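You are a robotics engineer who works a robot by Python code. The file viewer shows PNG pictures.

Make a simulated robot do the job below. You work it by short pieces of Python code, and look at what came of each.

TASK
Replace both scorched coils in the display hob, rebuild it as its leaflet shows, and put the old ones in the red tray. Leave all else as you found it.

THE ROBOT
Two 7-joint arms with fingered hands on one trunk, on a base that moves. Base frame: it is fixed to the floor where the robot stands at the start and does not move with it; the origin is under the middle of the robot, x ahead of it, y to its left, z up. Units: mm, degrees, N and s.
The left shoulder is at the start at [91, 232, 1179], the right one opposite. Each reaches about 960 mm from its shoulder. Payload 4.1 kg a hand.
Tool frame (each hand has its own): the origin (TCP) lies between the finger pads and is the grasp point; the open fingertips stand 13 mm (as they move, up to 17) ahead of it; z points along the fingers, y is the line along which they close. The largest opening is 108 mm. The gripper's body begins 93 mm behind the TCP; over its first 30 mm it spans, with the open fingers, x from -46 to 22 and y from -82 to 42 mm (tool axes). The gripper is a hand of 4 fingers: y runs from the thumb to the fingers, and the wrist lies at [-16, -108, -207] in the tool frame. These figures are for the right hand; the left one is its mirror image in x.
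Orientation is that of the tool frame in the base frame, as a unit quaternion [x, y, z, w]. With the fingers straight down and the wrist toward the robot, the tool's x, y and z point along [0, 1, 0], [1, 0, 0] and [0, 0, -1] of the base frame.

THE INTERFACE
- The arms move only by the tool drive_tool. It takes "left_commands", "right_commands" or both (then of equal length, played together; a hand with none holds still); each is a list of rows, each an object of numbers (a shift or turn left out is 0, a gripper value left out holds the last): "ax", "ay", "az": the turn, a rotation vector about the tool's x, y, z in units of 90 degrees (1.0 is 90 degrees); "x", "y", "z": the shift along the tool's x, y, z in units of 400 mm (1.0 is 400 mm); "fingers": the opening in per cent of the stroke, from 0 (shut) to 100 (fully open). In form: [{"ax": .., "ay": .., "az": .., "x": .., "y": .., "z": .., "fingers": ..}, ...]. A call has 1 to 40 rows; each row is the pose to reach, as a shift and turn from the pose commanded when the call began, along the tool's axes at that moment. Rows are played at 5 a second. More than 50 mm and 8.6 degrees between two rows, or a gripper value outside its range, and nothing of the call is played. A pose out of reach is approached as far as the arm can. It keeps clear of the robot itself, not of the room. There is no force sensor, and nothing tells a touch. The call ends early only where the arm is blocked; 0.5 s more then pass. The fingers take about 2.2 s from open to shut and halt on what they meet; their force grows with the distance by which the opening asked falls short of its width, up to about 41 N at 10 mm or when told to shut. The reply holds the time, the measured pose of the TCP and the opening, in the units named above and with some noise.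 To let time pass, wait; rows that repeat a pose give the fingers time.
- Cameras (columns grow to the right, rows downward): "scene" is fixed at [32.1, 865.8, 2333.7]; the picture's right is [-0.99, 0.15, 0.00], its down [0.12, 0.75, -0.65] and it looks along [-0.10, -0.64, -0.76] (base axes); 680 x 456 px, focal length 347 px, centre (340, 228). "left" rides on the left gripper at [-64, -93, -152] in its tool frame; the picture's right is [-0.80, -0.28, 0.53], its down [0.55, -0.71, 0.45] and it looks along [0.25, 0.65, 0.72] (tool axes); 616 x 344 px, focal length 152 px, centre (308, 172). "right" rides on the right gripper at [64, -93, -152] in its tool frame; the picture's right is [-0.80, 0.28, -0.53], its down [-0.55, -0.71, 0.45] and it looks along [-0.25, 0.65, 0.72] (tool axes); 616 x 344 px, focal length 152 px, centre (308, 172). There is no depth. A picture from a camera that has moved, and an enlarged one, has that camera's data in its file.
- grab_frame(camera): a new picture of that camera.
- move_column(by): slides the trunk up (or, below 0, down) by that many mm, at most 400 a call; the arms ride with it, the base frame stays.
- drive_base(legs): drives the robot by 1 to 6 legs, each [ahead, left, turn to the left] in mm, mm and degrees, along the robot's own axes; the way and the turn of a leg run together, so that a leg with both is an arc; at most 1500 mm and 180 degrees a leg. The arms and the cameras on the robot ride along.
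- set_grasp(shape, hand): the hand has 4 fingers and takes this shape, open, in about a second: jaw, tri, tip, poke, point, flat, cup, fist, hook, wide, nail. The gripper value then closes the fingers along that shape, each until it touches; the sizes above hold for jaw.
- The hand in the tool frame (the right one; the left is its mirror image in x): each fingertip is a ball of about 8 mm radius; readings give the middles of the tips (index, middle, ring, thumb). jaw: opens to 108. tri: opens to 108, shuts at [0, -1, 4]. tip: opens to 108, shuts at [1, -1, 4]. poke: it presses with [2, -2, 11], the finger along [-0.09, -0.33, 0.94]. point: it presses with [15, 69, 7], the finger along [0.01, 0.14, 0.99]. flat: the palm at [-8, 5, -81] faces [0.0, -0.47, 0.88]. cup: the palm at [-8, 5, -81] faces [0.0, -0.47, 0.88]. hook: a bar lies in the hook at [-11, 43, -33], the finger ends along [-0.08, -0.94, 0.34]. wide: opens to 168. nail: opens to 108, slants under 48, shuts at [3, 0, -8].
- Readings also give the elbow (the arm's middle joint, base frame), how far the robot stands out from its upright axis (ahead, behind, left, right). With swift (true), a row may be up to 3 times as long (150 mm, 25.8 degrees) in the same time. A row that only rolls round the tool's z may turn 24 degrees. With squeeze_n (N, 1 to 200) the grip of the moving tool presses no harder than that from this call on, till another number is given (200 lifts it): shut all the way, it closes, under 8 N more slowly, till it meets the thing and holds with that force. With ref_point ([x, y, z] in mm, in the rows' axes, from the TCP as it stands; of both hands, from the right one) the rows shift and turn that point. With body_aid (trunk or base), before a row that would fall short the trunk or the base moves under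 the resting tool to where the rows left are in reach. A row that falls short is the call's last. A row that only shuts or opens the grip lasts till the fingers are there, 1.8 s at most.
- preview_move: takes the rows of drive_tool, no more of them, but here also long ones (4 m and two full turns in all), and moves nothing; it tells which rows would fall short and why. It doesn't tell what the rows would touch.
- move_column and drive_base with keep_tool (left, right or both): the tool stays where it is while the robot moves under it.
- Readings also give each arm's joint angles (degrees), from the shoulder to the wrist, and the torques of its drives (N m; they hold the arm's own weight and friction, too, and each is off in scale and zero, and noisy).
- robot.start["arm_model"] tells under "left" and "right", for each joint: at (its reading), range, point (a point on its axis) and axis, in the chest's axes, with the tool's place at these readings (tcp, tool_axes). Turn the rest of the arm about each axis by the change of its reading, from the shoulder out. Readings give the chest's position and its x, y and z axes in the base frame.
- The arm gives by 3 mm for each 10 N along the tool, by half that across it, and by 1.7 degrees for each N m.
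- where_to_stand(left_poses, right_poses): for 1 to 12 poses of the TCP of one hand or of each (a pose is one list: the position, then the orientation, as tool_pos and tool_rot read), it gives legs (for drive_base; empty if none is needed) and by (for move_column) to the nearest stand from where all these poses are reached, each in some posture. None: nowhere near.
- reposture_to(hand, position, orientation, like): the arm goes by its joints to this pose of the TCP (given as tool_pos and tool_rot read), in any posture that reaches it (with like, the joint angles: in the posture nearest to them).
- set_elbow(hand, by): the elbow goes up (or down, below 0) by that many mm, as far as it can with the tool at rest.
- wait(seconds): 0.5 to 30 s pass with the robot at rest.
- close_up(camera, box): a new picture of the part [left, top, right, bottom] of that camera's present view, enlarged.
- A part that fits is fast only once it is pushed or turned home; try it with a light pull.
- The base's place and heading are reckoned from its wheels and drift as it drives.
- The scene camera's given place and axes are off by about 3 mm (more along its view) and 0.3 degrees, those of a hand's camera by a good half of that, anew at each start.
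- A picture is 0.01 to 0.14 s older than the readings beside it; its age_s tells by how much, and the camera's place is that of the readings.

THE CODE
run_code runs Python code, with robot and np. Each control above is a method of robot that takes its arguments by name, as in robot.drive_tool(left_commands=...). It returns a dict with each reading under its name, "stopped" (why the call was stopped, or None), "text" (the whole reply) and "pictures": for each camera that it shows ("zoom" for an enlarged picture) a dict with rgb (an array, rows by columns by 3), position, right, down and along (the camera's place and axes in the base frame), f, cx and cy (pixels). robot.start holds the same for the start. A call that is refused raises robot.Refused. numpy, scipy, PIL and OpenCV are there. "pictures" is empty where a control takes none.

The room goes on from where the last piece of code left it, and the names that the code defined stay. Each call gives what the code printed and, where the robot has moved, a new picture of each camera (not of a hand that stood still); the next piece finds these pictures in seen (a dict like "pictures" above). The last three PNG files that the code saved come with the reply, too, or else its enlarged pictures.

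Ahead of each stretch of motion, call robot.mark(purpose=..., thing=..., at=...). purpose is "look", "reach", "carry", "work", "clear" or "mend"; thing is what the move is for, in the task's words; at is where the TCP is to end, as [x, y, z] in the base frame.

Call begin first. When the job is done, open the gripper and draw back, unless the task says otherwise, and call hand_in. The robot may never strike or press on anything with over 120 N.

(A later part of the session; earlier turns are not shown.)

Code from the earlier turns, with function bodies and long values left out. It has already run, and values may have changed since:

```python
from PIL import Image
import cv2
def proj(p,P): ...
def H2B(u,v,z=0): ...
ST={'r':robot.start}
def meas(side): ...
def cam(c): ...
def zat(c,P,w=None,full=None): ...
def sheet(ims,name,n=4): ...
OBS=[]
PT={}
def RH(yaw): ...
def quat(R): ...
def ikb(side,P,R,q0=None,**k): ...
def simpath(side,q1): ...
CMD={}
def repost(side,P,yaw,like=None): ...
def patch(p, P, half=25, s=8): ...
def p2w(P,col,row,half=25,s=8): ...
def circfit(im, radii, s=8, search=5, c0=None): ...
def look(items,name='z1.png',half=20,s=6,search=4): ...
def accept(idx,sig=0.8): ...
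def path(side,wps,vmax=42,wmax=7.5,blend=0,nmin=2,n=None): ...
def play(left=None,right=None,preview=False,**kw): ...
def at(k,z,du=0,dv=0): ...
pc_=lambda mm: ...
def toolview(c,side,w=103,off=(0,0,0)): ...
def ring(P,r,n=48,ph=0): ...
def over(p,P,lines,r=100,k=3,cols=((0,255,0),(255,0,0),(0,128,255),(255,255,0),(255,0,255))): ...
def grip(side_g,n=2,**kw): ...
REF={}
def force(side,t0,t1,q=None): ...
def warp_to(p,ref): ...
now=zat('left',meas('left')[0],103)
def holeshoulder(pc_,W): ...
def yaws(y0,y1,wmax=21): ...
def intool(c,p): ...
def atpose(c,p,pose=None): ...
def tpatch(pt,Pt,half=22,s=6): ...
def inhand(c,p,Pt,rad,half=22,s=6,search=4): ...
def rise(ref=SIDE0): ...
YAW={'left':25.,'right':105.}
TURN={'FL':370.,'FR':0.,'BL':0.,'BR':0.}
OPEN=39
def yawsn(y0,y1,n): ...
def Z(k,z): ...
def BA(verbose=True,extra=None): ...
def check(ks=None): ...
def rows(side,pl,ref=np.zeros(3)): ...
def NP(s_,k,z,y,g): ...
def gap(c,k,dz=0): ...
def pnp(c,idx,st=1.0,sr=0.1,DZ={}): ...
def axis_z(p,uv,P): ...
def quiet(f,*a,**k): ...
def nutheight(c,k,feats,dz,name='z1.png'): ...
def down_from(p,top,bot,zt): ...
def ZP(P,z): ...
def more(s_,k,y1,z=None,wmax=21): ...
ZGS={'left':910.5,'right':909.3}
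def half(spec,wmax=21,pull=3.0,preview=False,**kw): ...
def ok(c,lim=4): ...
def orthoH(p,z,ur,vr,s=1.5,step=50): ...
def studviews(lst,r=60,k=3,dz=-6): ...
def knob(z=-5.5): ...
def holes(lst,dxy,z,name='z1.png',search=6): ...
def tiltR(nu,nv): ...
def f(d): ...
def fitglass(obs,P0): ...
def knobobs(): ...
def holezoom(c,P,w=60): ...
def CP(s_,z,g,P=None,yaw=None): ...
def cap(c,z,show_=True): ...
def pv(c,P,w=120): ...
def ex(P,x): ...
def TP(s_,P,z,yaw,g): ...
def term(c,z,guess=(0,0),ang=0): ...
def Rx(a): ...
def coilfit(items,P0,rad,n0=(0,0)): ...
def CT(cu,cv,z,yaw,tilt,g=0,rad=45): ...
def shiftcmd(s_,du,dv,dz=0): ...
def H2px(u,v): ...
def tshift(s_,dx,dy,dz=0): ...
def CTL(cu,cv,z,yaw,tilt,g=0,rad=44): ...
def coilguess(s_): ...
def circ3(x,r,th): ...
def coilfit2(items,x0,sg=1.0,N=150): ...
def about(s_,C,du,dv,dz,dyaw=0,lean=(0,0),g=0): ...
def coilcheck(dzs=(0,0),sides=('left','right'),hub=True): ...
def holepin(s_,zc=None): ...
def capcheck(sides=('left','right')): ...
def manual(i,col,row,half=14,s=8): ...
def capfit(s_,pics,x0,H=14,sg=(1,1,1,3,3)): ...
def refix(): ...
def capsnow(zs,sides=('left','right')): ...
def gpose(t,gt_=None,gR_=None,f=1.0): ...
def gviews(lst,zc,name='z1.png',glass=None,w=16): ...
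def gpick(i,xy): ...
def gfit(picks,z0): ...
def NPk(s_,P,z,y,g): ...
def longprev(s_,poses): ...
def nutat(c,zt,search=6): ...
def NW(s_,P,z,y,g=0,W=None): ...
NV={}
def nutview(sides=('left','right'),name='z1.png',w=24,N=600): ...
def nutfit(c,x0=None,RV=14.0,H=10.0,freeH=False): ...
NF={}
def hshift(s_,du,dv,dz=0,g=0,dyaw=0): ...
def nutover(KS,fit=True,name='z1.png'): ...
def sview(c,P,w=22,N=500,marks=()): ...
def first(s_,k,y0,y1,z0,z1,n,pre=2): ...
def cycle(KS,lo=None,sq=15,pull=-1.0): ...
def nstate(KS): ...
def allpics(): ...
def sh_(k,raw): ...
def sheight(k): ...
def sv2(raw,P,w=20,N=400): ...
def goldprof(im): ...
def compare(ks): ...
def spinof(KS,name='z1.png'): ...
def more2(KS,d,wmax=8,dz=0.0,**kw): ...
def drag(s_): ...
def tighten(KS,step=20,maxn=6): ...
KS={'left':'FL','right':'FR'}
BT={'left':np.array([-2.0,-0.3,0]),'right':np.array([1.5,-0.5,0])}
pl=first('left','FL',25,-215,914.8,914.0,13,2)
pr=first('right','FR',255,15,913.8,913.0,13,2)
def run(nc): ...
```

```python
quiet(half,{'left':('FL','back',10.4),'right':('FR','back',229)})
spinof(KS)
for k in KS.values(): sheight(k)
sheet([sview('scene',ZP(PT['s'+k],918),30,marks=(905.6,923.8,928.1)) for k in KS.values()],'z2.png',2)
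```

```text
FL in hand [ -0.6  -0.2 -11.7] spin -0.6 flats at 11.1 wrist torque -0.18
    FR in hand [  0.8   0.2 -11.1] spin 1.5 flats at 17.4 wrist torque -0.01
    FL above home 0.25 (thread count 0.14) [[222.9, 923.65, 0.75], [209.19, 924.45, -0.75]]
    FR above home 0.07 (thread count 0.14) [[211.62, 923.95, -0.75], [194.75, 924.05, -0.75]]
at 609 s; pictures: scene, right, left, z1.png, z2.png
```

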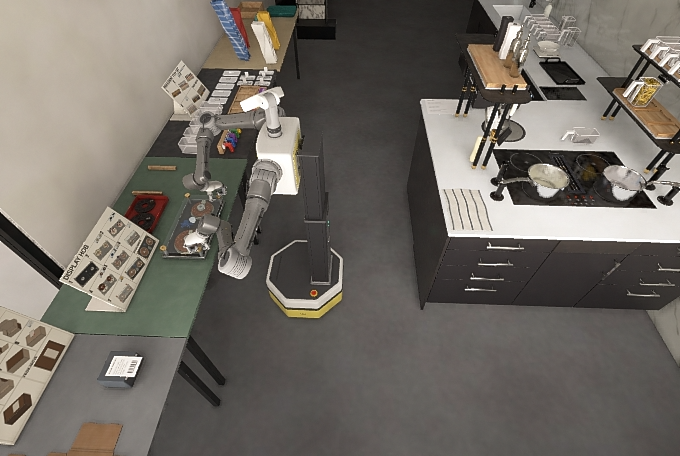

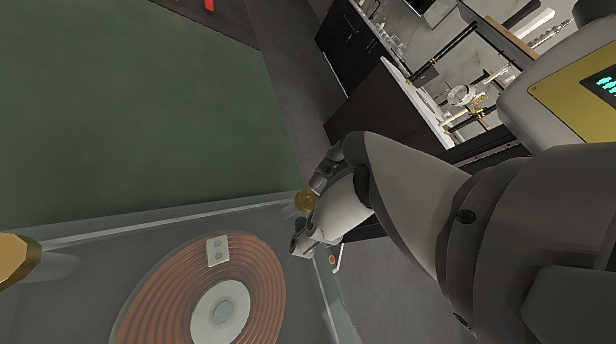

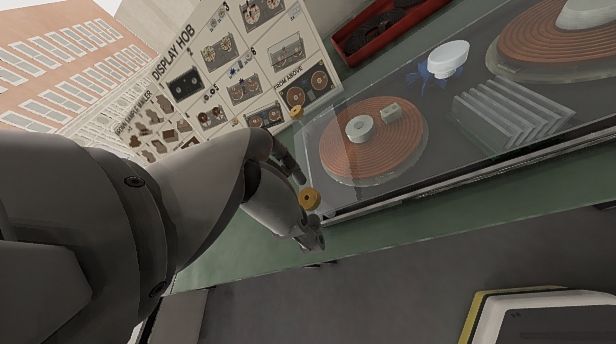

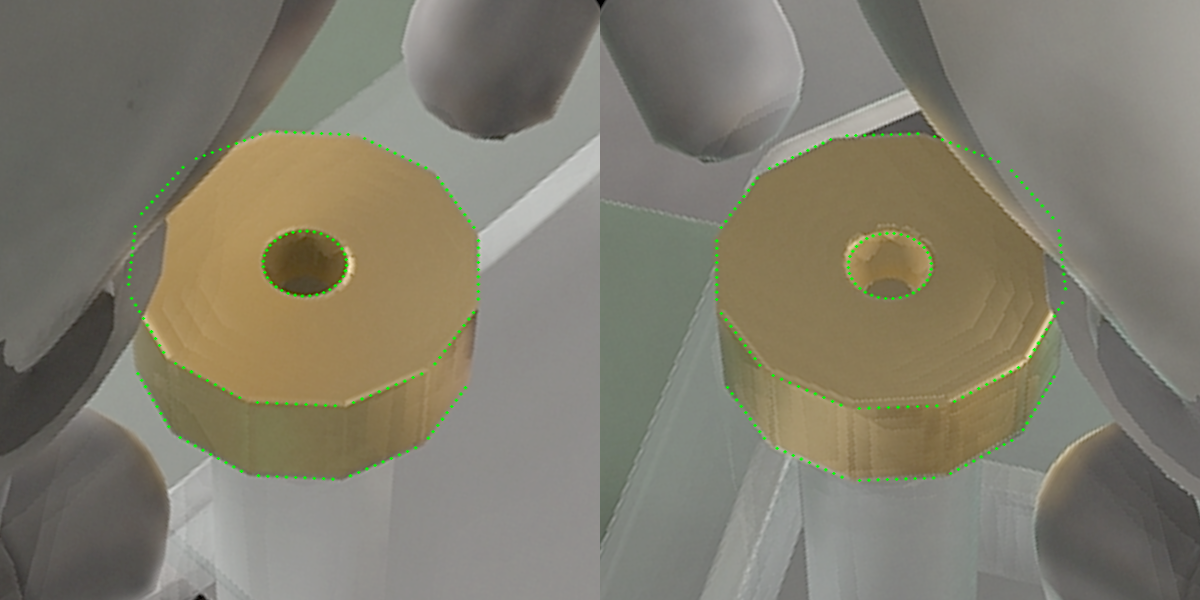

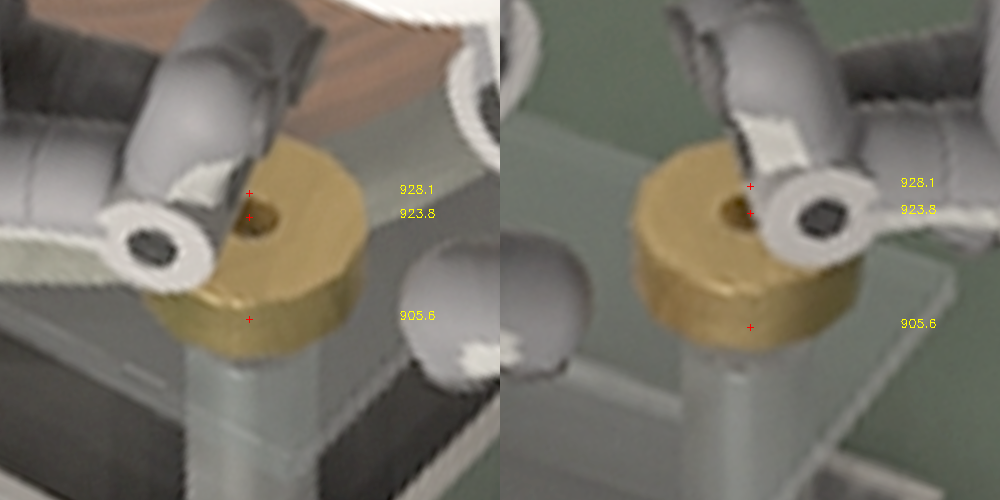

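```python
BT={'left':np.array([-2.4,-0.3,0]),'right':np.array([1.9,-0.5,0])}
half({'left':('FL','turn',10.4-80),'right':('FR','turn',229-105)},pull=0,wmax=18,squeeze_n=18)
spinof(KS)
print(tighten(KS,maxn=5))
for k in KS.values(): sheight(k)
sheet([sview('scene',ZP(PT['s'+k],918),30,marks=(905.6,923.8,928.1)) for k in KS.values()],'z2.png',2);spinof(KS)
```

```text
left t 613.0 hob [-83.7 201.3 910.4] err [-0.9  1.6 -2.8] rot [-0.1, 0.1, 0.5] w 17.3 tips [-1.9, 14.7, -8.3] [-1.2, -15.8, -9.1] q [56, 91, -90, 126, 98, -22, -36]
right t 613.0 hob [ -84.5 -184.   910. ] err [ 2.  -0.8 -0.4] rot [-0.1, 0.1, -0.4] w 16.4 tips [3.3, 15.1, -7.9] [0.9, -16.9, -9.0] q [74, 46, -90, 115, 106, -46, -55]
{'FL': -30.0, 'FR': -55, 'BL': -73, 'BR': -60}
    FL in hand [ -1.6  -0.7 -14.4] spin -5.2 flats at 26.1 wrist torque -0.16
    FR in hand [  2.2  -1.1 -12.2] spin -1.5 flats at 5.1 wrist torque 0.04
    FL in hand [ -1.4  -0.9 -13.7] spin -4.5 flats at 4.9 wrist torque -0.02
    FR in hand [  1.8  -1.1 -12.2] spin -2.7 flats at 16.9 wrist torque 0.13
       left yaw -89.6 lag -0.7 drag -1.2 shift 0.3 17.2
       right yaw 104 lag 1.2 drag 0.8 shift 0.4 16.5
    FL in hand [ -1.4  -0.8 -13.7] spin -6.7 flats at 17.5 wrist torque -0.28
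    FR in hand [  2.2  -1.4 -12.1] spin -6.7 flats at 0.9 wrist torque 0.1
       left yaw -109.6 lag 2.2 drag 0.4 shift 0.1 17.0
       right yaw 84 lag 4.0 drag 0.0 shift 0.5 16.3
    FL in hand [ -2.    0.  -12.7] spin -10.5 flats at 1.3 wrist torque -0.44
    FR in hand [  1.9  -1.3 -12. ] spin -11.9 flats at 16.5 wrist torque 0.27
       left yaw -129.6 lag 3.8 drag 0.0 shift 1.0 16.3
       right yaw 64 lag 5.2 drag 0.0 shift 0.3 16.4
    FL in hand [ -6.2   0.5 -12.8] spin 8.0 flats at 22.6 wrist torque -0.02
    FR in hand [  5.7  -1.1 -13.1] spin 6.4 flats at 7.9 wrist torque 0.29
       left yaw -149.6 lag 11.4 drag 0.6 shift 4.2 16.3
       right yaw 44 lag 11.7 drag -2.9 shift 3.8 17.4
['left', 'right']
    FL above home -2.10 (thread count -0.31) [[3.72, 922.4, -0.75], [6.62, 921.0, -0.75]]
    FR above home -0.25 (thread count -0.38) [[330.92, 923.75, 0.0], [299.79, 923.6, -0.25]]
    FL in hand [ -6.2   0.3 -13.1] spin 8.1 flats at 22.5 wrist torque -0.02
    FR in hand [  5.7  -1.1 -13.1] spin 6.5 flats at 7.8 wrist torque 0.29
at 618 s; pictures: scene, right, left, z2.png, z1.png
```

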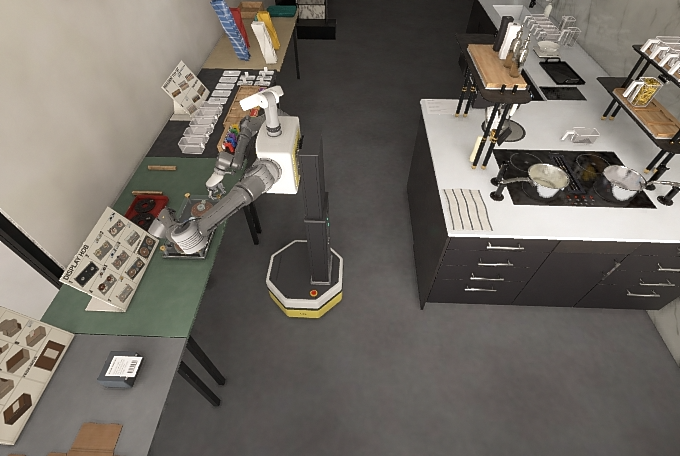

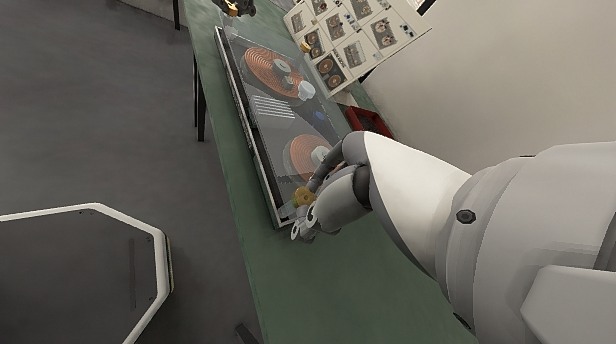

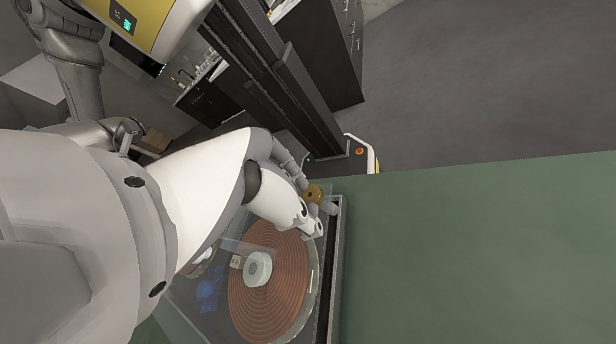

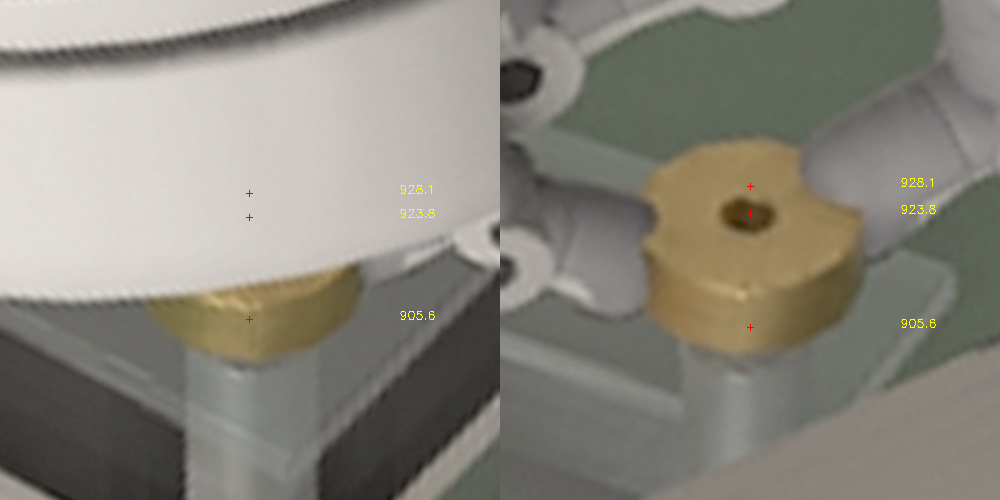

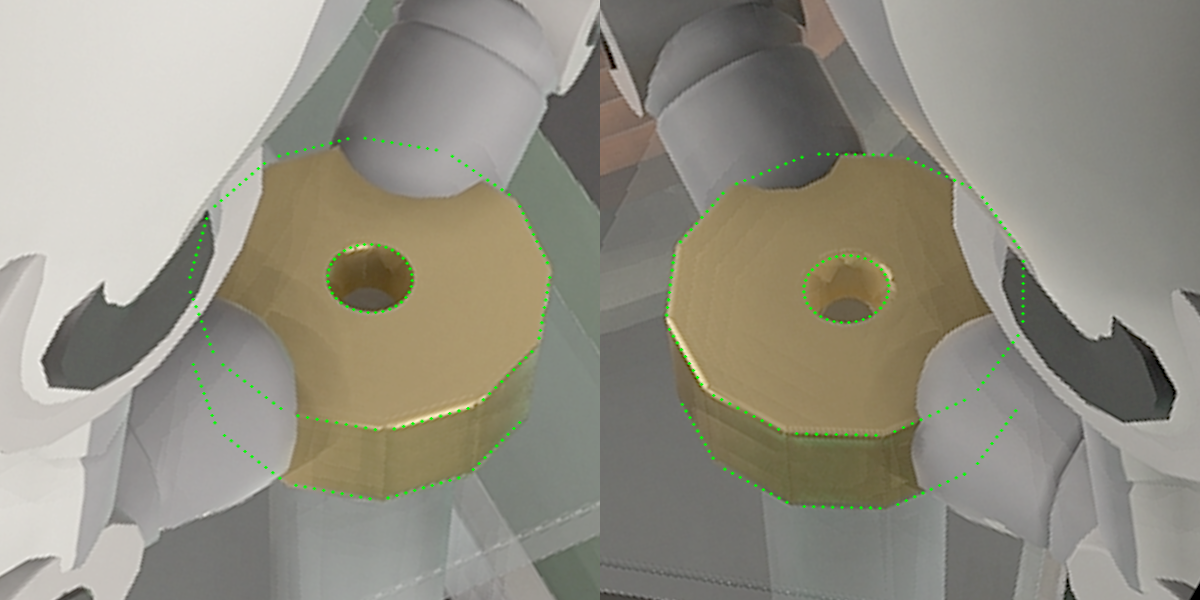

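```python
TURN['FL']=TURN['FR']=-70;ZGS['left']=912.8;ZGS['right']=910.0
BT={'left':np.array([-1.8,-0.5,0]),'right':np.array([1.5,-0.8,0])}
quiet(half,{'left':('FL','back',-97.5),'right':('FR','back',127.8)})
f0=spinof(KS,'z2.png')
half({'left':('FL','turn',-97.5-24),'right':('FR','turn',127.8-24)},pull=0,wmax=6,squeeze_n=28)
f1=spinof(KS);print(drag('left'),drag('right'))
for k in KS.values(): sheight(k)
```

```text
FL in hand [ -3.1  -3.3 -12.3] spin -1.1 flats at 23.6 wrist torque -0.24
    FR in hand [  1.   -1.5 -11.8] spin 0.7 flats at 6.9 wrist torque 0.01
left t 624.7 hob [-80.2 194.7 911.5] err [ 3.7 -3.2 -1. ] rot [-0.3, 0.2, 0.1] w 16.5 tips [-1.5, 12.5, -8.3] [-1.0, -16.6, -8.9] q [56, 79, -78, 111, 122, -62, -93]
right t 624.7 hob [ -83.7 -183.2  909.1] err [ 2.9  0.3 -0.6] rot [-0.4, 0.0, 0.8] w 16.5 tips [2.5, 13.9, -9.3] [0.7, -16.0, -8.8] q [74, 49, -97, 122, 85, -32, -24]
{'FL': -94.0, 'FR': -94.0, 'BL': -73, 'BR': -60}
    FL in hand [ -4.7  -1.1 -12.8] spin -9.1 flats at 7.7 wrist torque 0.26
    FR in hand [  2.5  -2.3 -14.3] spin 6.5 flats at 8.0 wrist torque 0.33
-0.5 1.8
    FL above home 1.52 (thread count -0.26) [[306.79, 925.25, -0.25], [313.45, 925.4, 0.25]]
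    FR above home 3.02 (thread count -0.26) [[40.65, 930.95, -0.5], [45.38, 922.95, 0.75]]
at 625 s; pictures: scene, right, left, z2.png, z1.png
```

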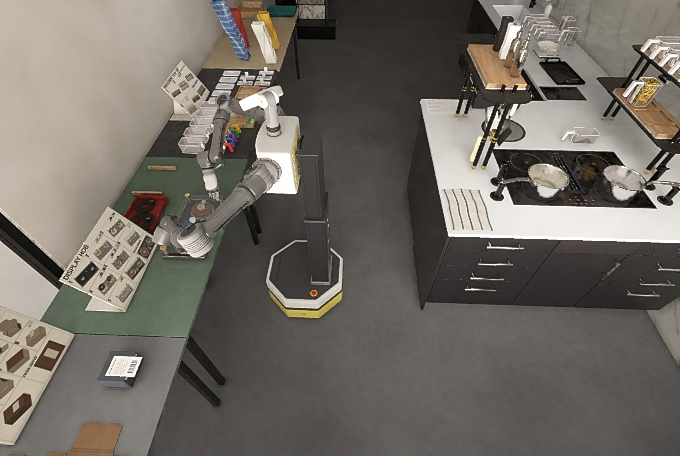

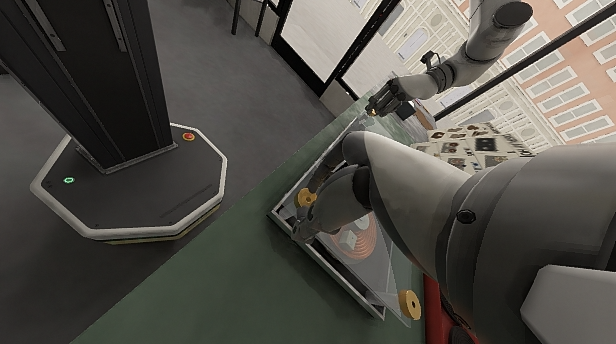

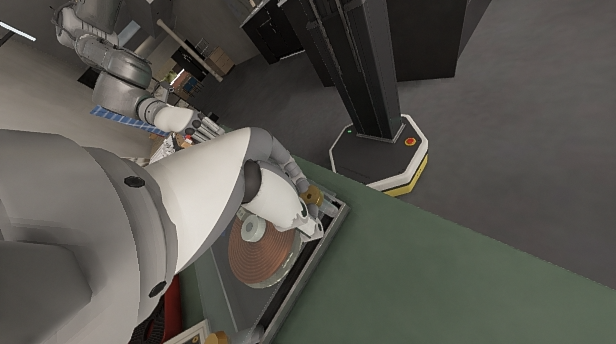

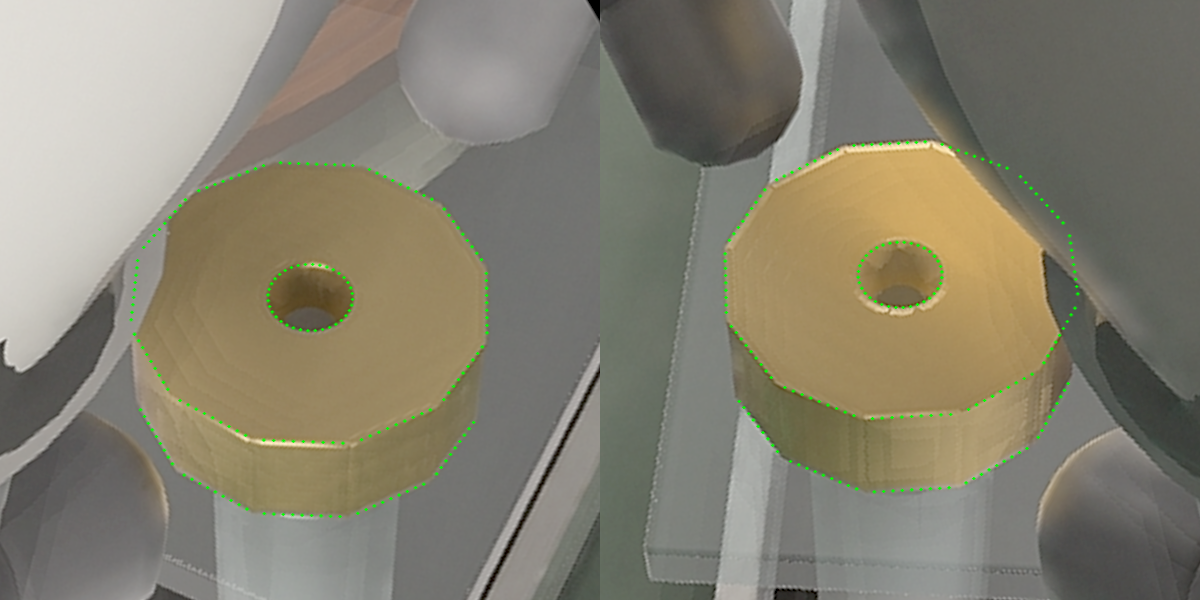

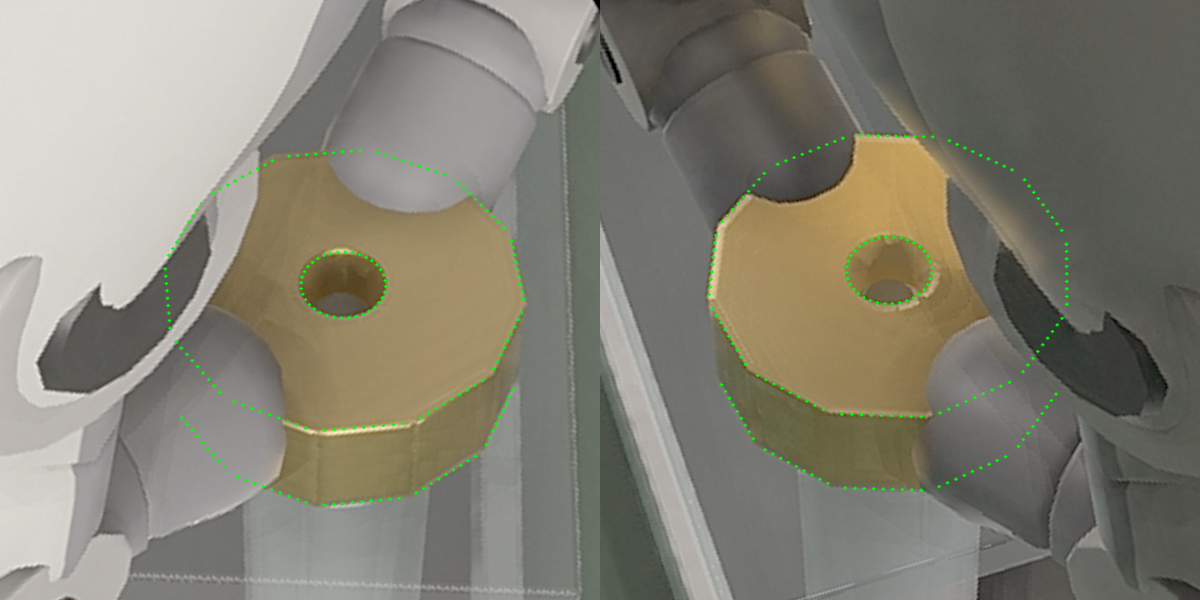

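```python
play(**{s_:[(CMD[s_][0],CMD[s_][1],g) for g in (0,OPEN,OPEN,OPEN)] for s_ in KS})
spinof(KS)
for k in ('FL','FR','BL','BR'): sheight(k)
sheet([sview('scene',ZP(PT['s'+k],918),30,N=400,marks=(905.6,923.8)) for k in ('FL','FR','BL','BR')],'z2.png',2)
```

```text
left t 626.6 hob [-83.3 195.6 911.9] err [ 0.6 -2.3 -0.6] rot [-0.3, 0.3, -0.2] w 41.5 tips [-1.6, 27.7, -8.3] [0.5, -29.0, -9.2] q [56, 79, -78, 111, 122, -62, -93]
right t 626.6 hob [ -83.8 -182.   910.8] err [2.7 1.5 1.1] rot [-0.1, 0.1, 0.2] w 42.9 tips [-0.7, 29.0, -7.6] [-1.0, -29.0, -8.8] q [74, 49, -97, 122, 84, -32, -23]
    FL in hand [ -2.6  -2.7 -12.9] spin 13.2 flats at 15.2 wrist torque -0.18
    FR in hand [  2.4  -2.4 -13.1] spin 13.9 flats at 0.1 wrist torque -0.02
    FL above home -0.52 (thread count -0.26) [[316.02, 923.05, -0.75], [298.76, 923.5, 0.75]]
    FR above home -0.62 (thread count -0.26) [[127.0, 923.45, 0.75], [135.75, 923.15, 0.75]]
    BL above home -0.20 (thread count -0.20) [[414.97, 923.35, 0.0], [358.65, 923.4, 0.0]]
    BR above home -0.17 (thread count -0.17) [[361.84, 923.65, 0.0], [368.19, 923.75, 0.0]]
at 627 s; pictures: scene, right, left, z1.png, z2.png
```

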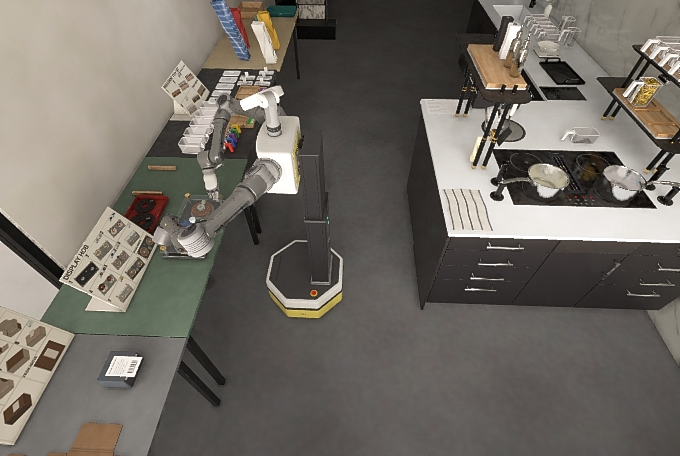

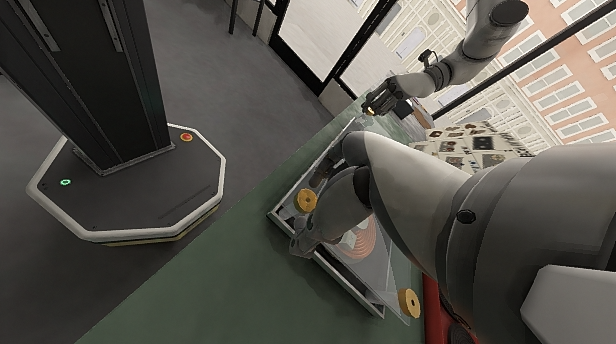

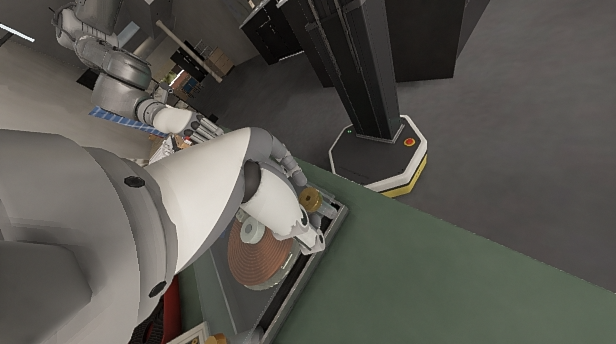

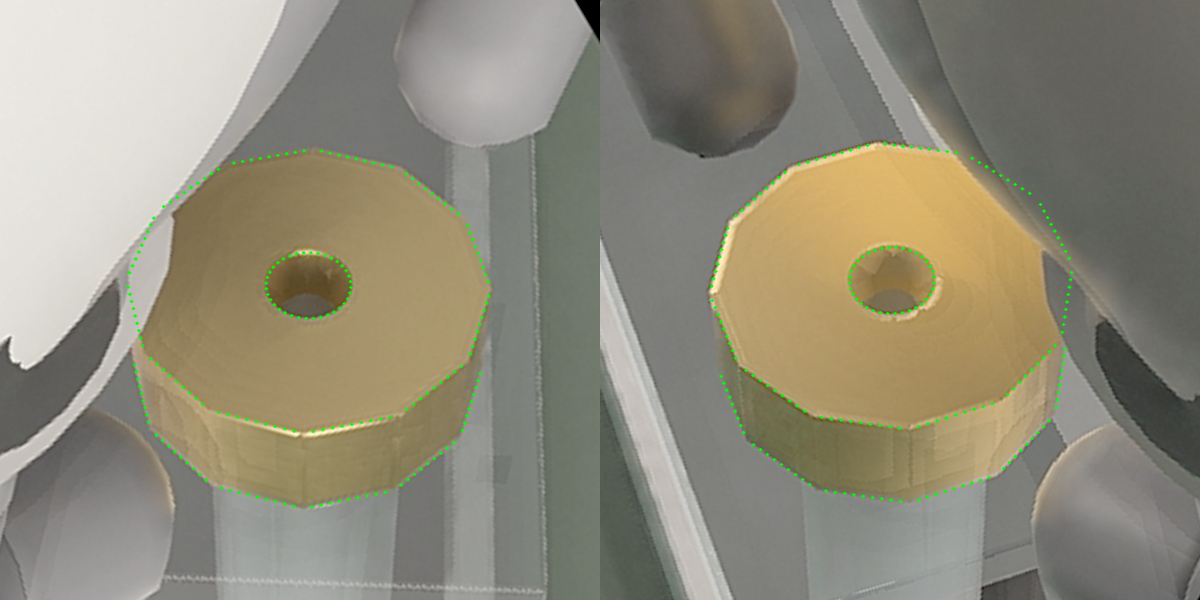

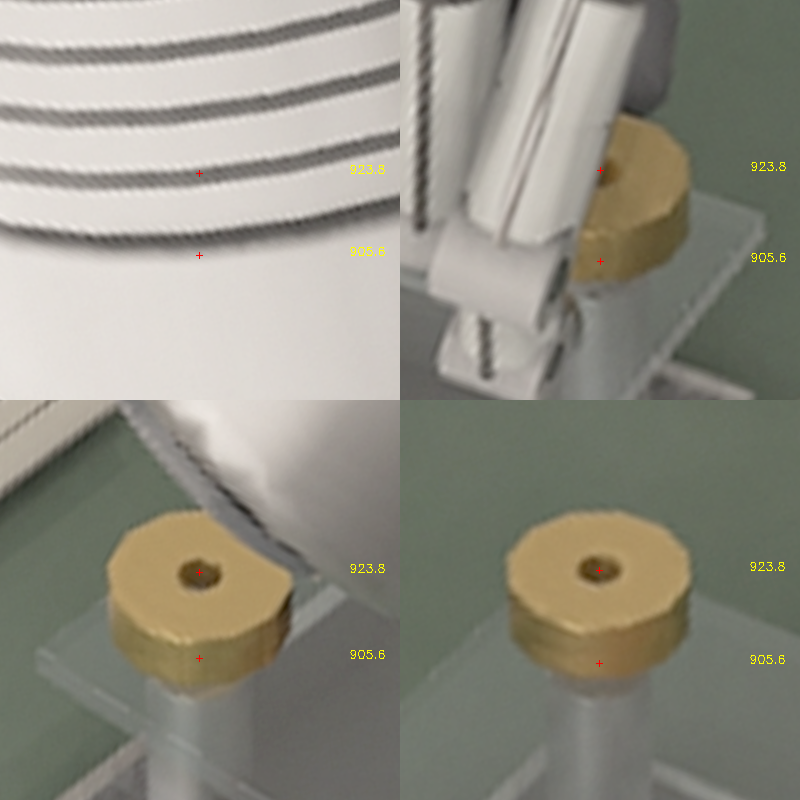

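```python
BT={'left':np.array([-1.0,0.6,0]),'right':np.array([0.8,0.3,0])}
ys={'left':-104.8,'right':120.1};pl={}
for s_,k in KS.items():
    z=ZGS[s_]-0.2+(0.5 if s_=='right' else 0.3)
    pl[s_]=[NP(s_,k,z,y,OPEN) for y in yawsn(YAW[s_],ys[s_],3)]+[NP(s_,k,z,ys[s_],0)]*3+[NP(s_,k,z,y,0) for y in yawsn(ys[s_],ys[s_]-14,3)];YAW[s_]=ys[s_]-14
play(**pl,squeeze_n=25)
spinof(KS,'z2.png')
more2(KS,-14,wmax=7);spinof(KS)
```

```text
left t 630.5 hob [-82.2 197.8 912.1] err [ 1.8 -1.4 -0.8] rot [-0.3, 0.3, 0.5] w 16.8 tips [-1.8, 14.7, -8.3] [-1.6, -17.4, -8.7] q [56, 80, -78, 111, 123, -60, -91]
right t 630.5 hob [ -85.5 -183.   908.8] err [ 1.4  1.7 -1.5] rot [-0.2, 0.3, 0.4] w 16.7 tips [2.0, 14.4, -8.1] [0.5, -15.7, -9.3] q [76, 49, -99, 122, 89, -31, -28]
    FL in hand [ -1.6   0.2 -12.2] spin -7.2 flats at 8.9 wrist torque -0.32
    FR in hand [  1.2  -1.8 -13.9] spin 9.4 flats at 7.1 wrist torque 0.13
left t 631.7 hob [-79.6 196.1 912.8] err [ 4.4 -2.9 -0.1] rot [-0.3, -0.0, 0.3] w 15.3 tips [-2.1, 13.8, -7.5] [-1.6, -17.4, -8.7] q [58, 76, -78, 110, 121, -69, -100]
right t 631.7 hob [ -85.5 -183.1  909.2] err [ 1.4  1.8 -1.1] rot [-0.1, 0.1, 1.0] w 16.1 tips [1.9, 15.6, -8.2] [0.5, -16.7, -9.1] q [70, 51, -97, 126, 65, -32, 0]
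    FL in hand [ -5.4  -0.2 -12. ] spin 8.0 flats at 9.5 wrist torque 0.06
    FR in hand [  0.8  -2.  -13.2] spin 2.0 flats at 1.1 wrist torque 0.19
at 632 s; pictures: scene, right, left, z2.png, z1.png
```

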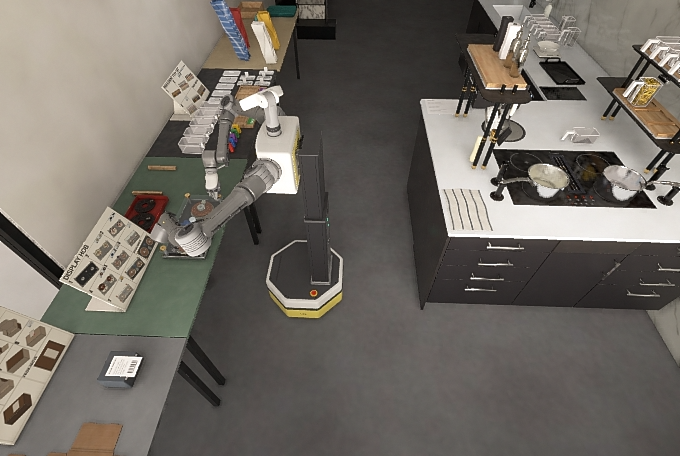

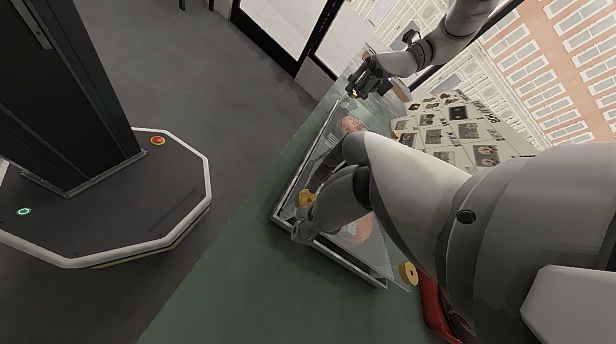

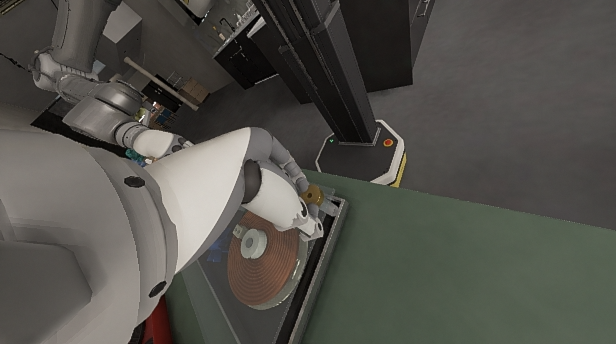

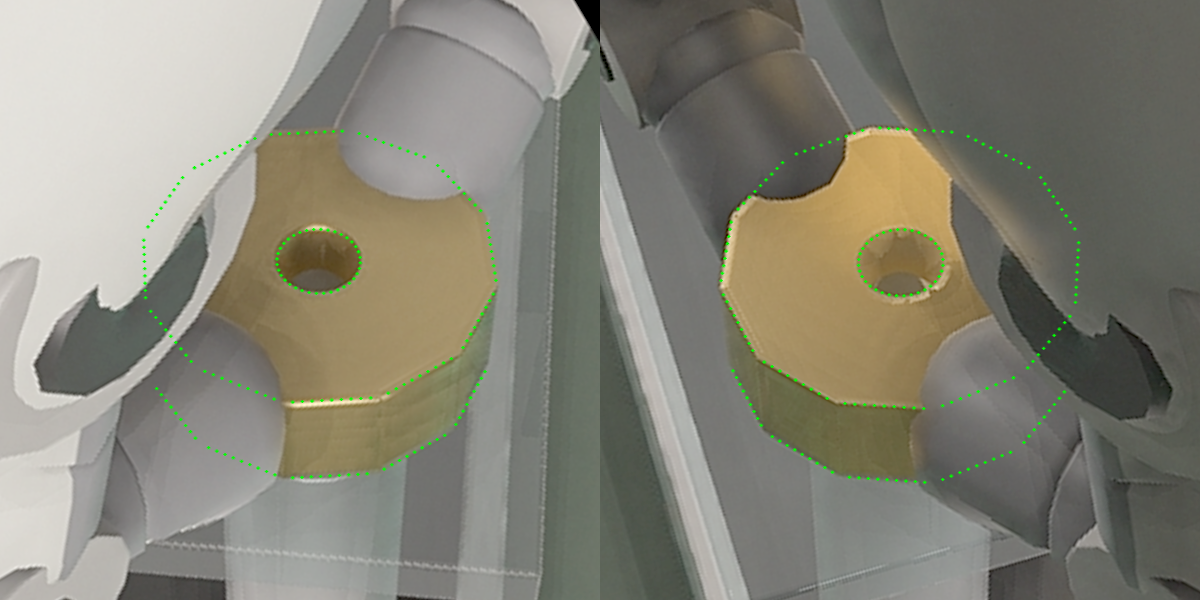

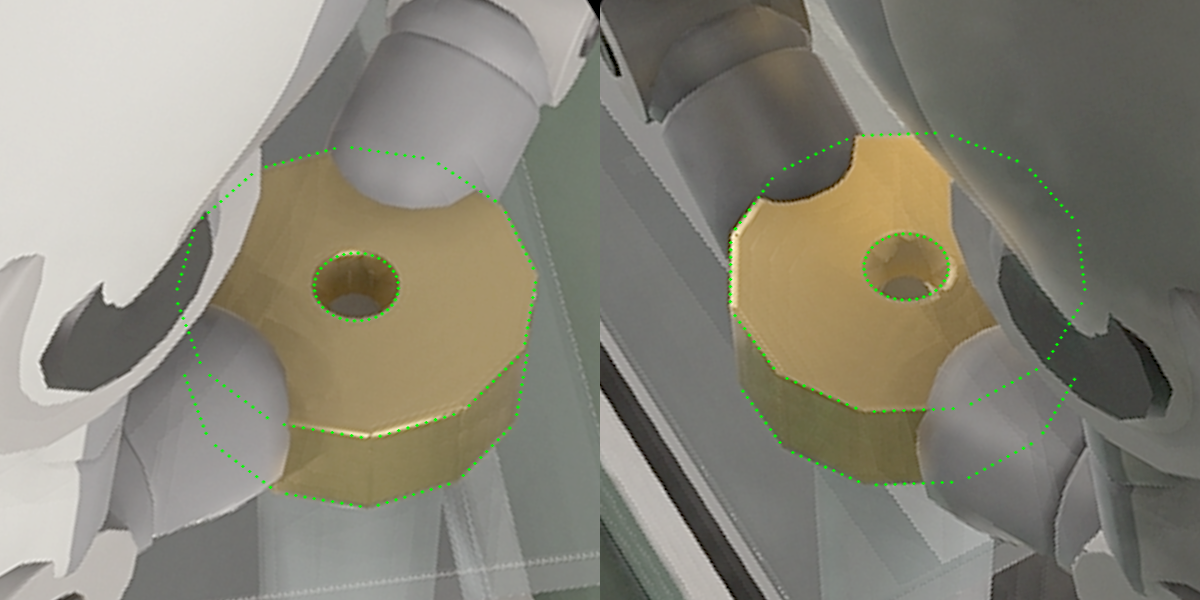

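```python
A=np.array(Image.open('z2.png').convert('RGB'));B=np.array(Image.open('z1.png').convert('RGB'))
def enh(im,cx,cy,r=55,k=5):
    c=im[cy-r:cy+r,cx-r:cx+r].astype(np.float32);g=c[...,0]*.5+c[...,1]*.5
    g=cv2.GaussianBlur(g,(0,0),.8);g=(g-cv2.GaussianBlur(g,(0,0),9))*7+128
    return cv2.cvtColor(cv2.resize(np.clip(g,0,255).astype(np.uint8),None,fx=k,fy=k,interpolation=cv2.INTER_CUBIC),cv2.COLOR_GRAY2RGB)
sheet([enh(A,318,261),enh(B,356,286),enh(A,901,263),enh(B,906,267)],'z3.png',2)
```

```text
at 632 s; pictures: z3.png
```

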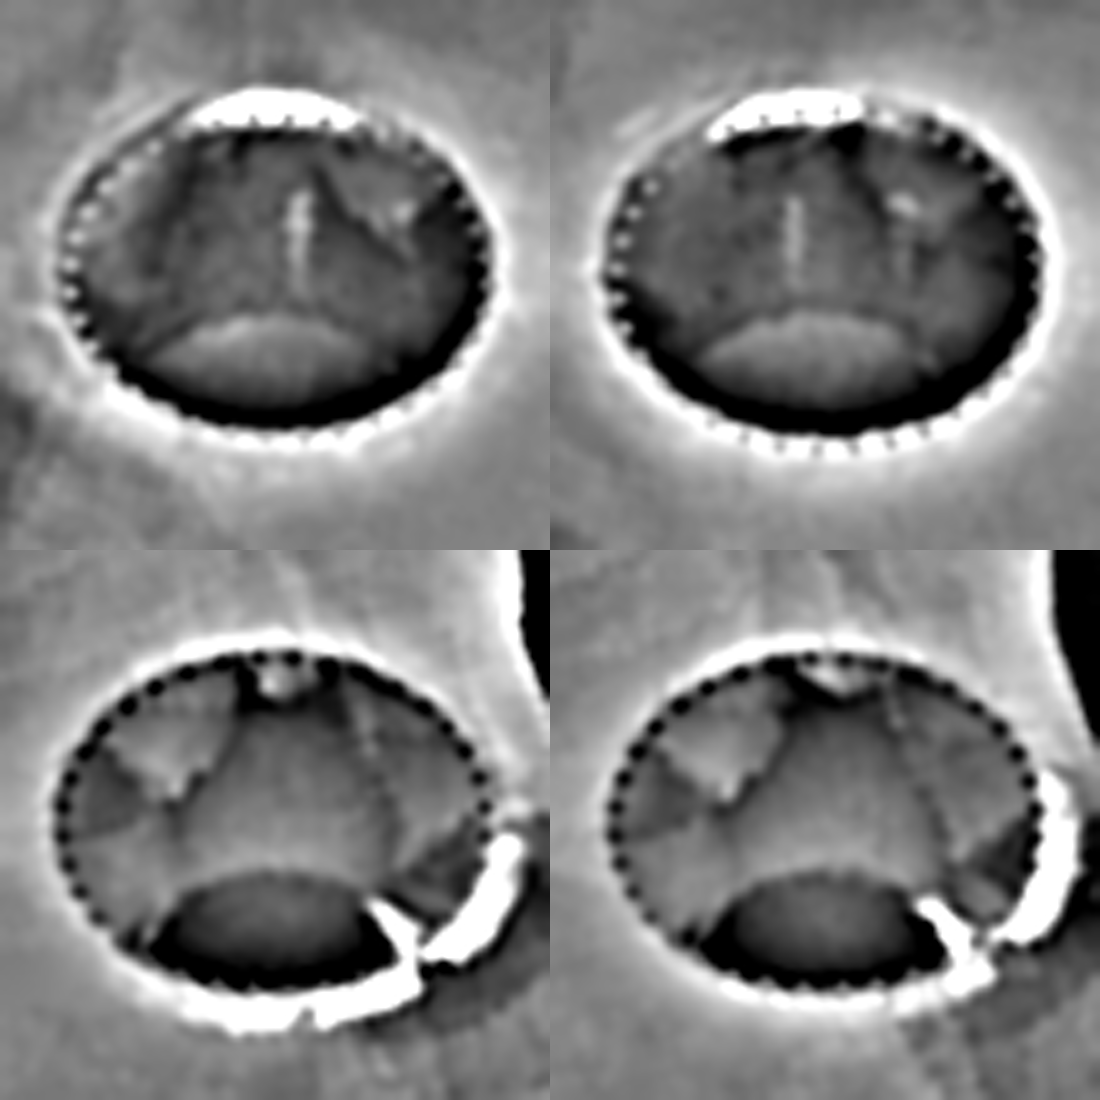

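```python
print(type(OBS),len(OBS),OBS[0].keys() if isinstance(OBS[0],dict) else '')
def handpics():
    out=[]
    def rec(nm,o,d=0):
        if isinstance(o,dict):
            if 'rgb' in o and 'position' in o and 'f' in o:
                if np.linalg.norm(np.array(o['position'])-[32,866,2334])>300 and o['f']>600: out.append((nm,o))
            elif d<3:
                for k,v in list(o.items()): rec(f'{nm}[{k}]',v,d+1)
        elif isinstance(o,(list,tuple)) and d<3:
            for i,v in enumerate(o[:300]): rec(f'{nm}[{i}]',v,d+1)
    for k,v in list(globals().items()):
        if not k.startswith('_'): rec(k,v)
    return out
seenid=set();HP=[]
for nm,p in handpics():
    if id(p['rgb']) in seenid: continue
    seenid.add(id(p['rgb']))
    for k in ('BL','BR','FL','FR'):
        q=proj(p,PT[k]);d=p['position']-PT[k]
        if 30<q[0]<586 and 30<q[1]<314 and (PT[k]-p['position'])@p['along']>0 and np.linalg.norm(d)<260:
            print(nm,k,round(p['f']),'dist',round(np.linalg.norm(d)),'tan %.2f'%(np.hypot(*d[:2])/d[2]));HP.append((nm,k,p))
```

```text
<class 'list'> 104 dict_keys(['c', 'name', 'p', 'uv', 'sig', 'frame'])
PEND[2][2] BR 912 dist 191 tan 0.73
PEND[3][2] BR 912 dist 191 tan 0.73
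REF[left] FL 910 dist 178 tan 0.84
REF[right] FR 908 dist 179 tan 0.81
now FL 910 dist 178 tan 0.82
STUDPIC FL 913 dist 227 tan 2.13
GH0[FL] FL 912 dist 236 tan 0.79
PEND_CAPS[0][2] FR 912 dist 162 tan 0.31
PEND_CAPS[2][2] BR 913 dist 259 tan 1.34
GV[0][2] FL 912 dist 190 tan 0.60
GV[2][2] FL 912 dist 210 tan 0.91
at 632 s; pictures: none, as the robot has not moved
```

```python
def mkNV(c,raw,w=24,N=600):
    p=intool(c,raw);C=np.array([0,0,-6.]);d=np.linalg.norm(C-p['position']);al=(C-p['position'])/d;rt=np.cross(al,[0,0,-1.]);rt/=np.linalg.norm(rt);dn=np.cross(al,rt);f=N/2*d/w
    V=dict(position=p['position'],right=rt,down=dn,along=al,f=f,cx=N/2,cy=N/2)
    X,Y=np.meshgrid(np.arange(N)+.5,np.arange(N)+.5);Q=p['position']+d*(al+((X-N/2)/f)[...,None]*rt+((Y-N/2)/f)[...,None]*dn)
    uv=proj(p,Q).astype(np.float32);V['rgb']=cv2.remap(p['rgb'],uv[...,0]-.5,uv[...,1]-.5,cv2.INTER_CUBIC);NV[c]=V;return p
def tipdepth(c,raw=None,label=''):
    if raw is None: cam(c);raw=zat(c,meas(c)[0]+meas(c)[1]@np.array([0,0,-10.]))
    p=mkNV(c,raw);W_,sc_,q,_=inhand(c,raw,np.array([0,0,-13.]),[3.3,13.6],search=7);x,n,im=quiet(nutfit,c,x0=W_,H=10.3)
    T=x[:3];h=(T-p['position']);tn=np.hypot(*h[:2])/h[2];e1=np.r_[h[:2]/np.hypot(*h[:2]),0];e2=np.cross([0,0,1.],e1);s=50
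    a_=4.5-(np.arange(9*s)+.5)/s;A_,B_=np.meshgrid(a_,-a_,indexing='ij');uv=proj(p,T+A_[...,None]*e1+B_[...,None]*e2).astype(np.float32)
    I=cv2.remap(p['rgb'],uv[...,0]-.5,uv[...,1]-.5,cv2.INTER_CUBIC).astype(np.float32)
    g=cv2.GaussianBlur(I,(0,0),3);gx,gy=cv2.Sobel(g,-1,1,0),cv2.Sobel(g,-1,0,1)
    def arc(c1,c2,r,th):
        X=((4.5+c2+r*np.sin(th))*s-.5).astype(np.float32)[None];Y=((4.5-c1-r*np.cos(th))*s-.5).astype(np.float32)[None]
        return (cv2.remap(gx,X,Y,1)[0]*np.sin(th)[:,None]-cv2.remap(gy,X,Y,1)[0]*np.cos(th)[:,None])
    th=np.linspace(-.8,.8,25);col=lambda v:(v[:,0]-v[:,2]*1.8)
    tip=max((col(arc(c1,c2,2.0,th)).mean(),c1,c2) for c1 in np.arange(-4,-2,.02) for c2 in np.arange(-.3,.31,.1))
    near=max((arc(c1,0,3.3,th+np.pi)[:,:2].mean(),c1) for c1 in np.arange(-.6,.6,.02))
    lo,hi=np.percentile(I,[1,97]);o=np.clip((I-lo)*255/(hi-lo),0,255).astype(np.uint8)
    cv2.circle(o,(int((4.5+tip[2])*s),int((4.5-tip[1])*s)),2*s,(0,255,0),1);cv2.circle(o,(int(4.5*s),int((4.5-near[1])*s)),int(3.3*s),(255,0,0),1)
    cv2.putText(o,label or c,(3,14),0,.5,(255,255,0),1)
    print('   ',label or c,'nut',T.round(1),'tan %.3f'%tn,'tip at %.2f near rim %.2f'%(tip[1],near[1]),'depth %.2f (by rim %.2f)'%(-tip[1]/tn,(near[1]-tip[1])/tn));return o
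ims=[tipdepth('left',REF['left'],'FL found'),tipdepth('left',now,'FL now0'),tipdepth('right',REF['right'],'FR found'),tipdepth('left',label='FL'),tipdepth('right',label='FR')]
sheet(ims,'z1.png',3)
```

```text
FL found nut [ -0.7   1.1 -15.3] tan 0.835 tip at -3.54 near rim -0.28 depth 4.24 (by rim 3.90)
    FL now0 nut [ -1.    0.5 -15.4] tan 0.831 tip at -3.82 near rim -0.22 depth 4.60 (by rim 4.33)
    FR found nut [  1.1  -0.9 -13.3] tan 0.798 tip at -3.56 near rim -0.24 depth 4.46 (by rim 4.16)
    FL nut [ -5.4  -0.2 -12. ] tan 0.790 tip at -2.92 near rim -0.04 depth 3.70 (by rim 3.65)
    FR nut [  0.7  -1.9 -13.1] tan 0.793 tip at -3.20 near rim -0.26 depth 4.03 (by rim 3.71)
at 632 s; pictures: z1.png
```

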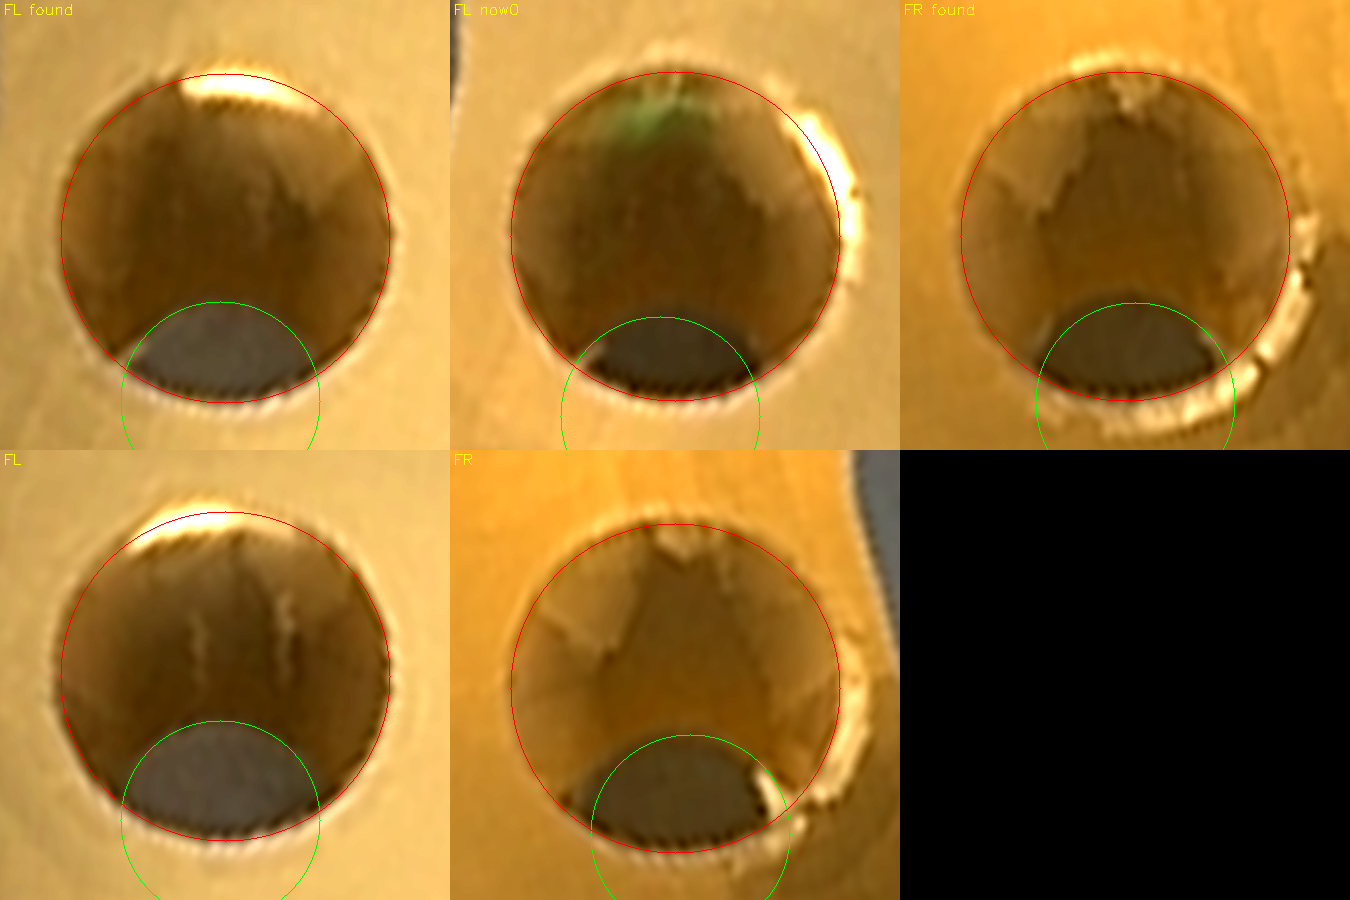

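```python
robot.mark(purpose='clear',thing='front thumb nuts and the hob',at=[float(x) for x in H2B(-90,-310,1040)])
play(**{s_:[(CMD[s_][0],CMD[s_][1],g) for g in (0,OPEN,OPEN,OPEN)] for s_ in KS})
ims=[tipdepth('left',label='FL'),tipdepth('right',label='FR')];sheet(ims,'z1.png',2)
Pl,Rl=CMD['left'];Pr,Rr=CMD['right']
pl=path('left',[(ZP(Pl,945),Rl,OPEN,14),(H2B(-88,240,1000),RH(-115),60),(H2B(-90,330,1040),RH(-90),100)],blend=0.8)
pr=path('right',[(ZP(Pr,943),Rr,OPEN,14),(H2B(-88,-225,1000),RH(88),60),(H2B(-90,-310,1040),RH(80),100)],blend=0.8)
r=play(left=pl,right=pr,preview=True)
```

```text
left t 633.6 hob [-82.7 197.8 912.4] err [ 1.3 -1.1 -0.5] rot [-0.1, -0.1, -0.0] w 43.3 tips [0.2, 28.7, -8.1] [0.9, -28.6, -8.9] q [58, 76, -78, 110, 121, -69, -100]
right t 633.6 hob [ -86.3 -185.2  909.4] err [ 0.6 -0.2 -0.9] rot [-0.3, -0.0, 0.2] w 42.8 tips [1.2, 28.9, -8.0] [-0.9, -29.5, -8.5] q [69, 52, -96, 126, 64, -32, 0]
    FL nut [ -2.   -2.  -12.8] tan 0.797 tip at -3.22 near rim -0.28 depth 4.04 (by rim 3.69)
    FR nut [  1.5  -0.7 -12.8] tan 0.796 tip at -3.34 near rim -0.22 depth 4.20 (by rim 3.92)
every row is in reach
left fingertips at the last pose, as now bent (base frame): [[599.0, -192.0, 1047.0], [615.0, -161.0, 1090.0], [633.0, -162.0, 1099.0], [612.0, -135.0, 1048.0]]
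right fingertips at the last pose, as now bent (base frame): [[496.0, -763.0, 1047.0], [493.0, -797.0, 1090.0], [509.0, -807.0, 1099.0], [477.0, -818.0, 1048.0]]
at 634 s; pictures: scene, right, left, z1.png
```

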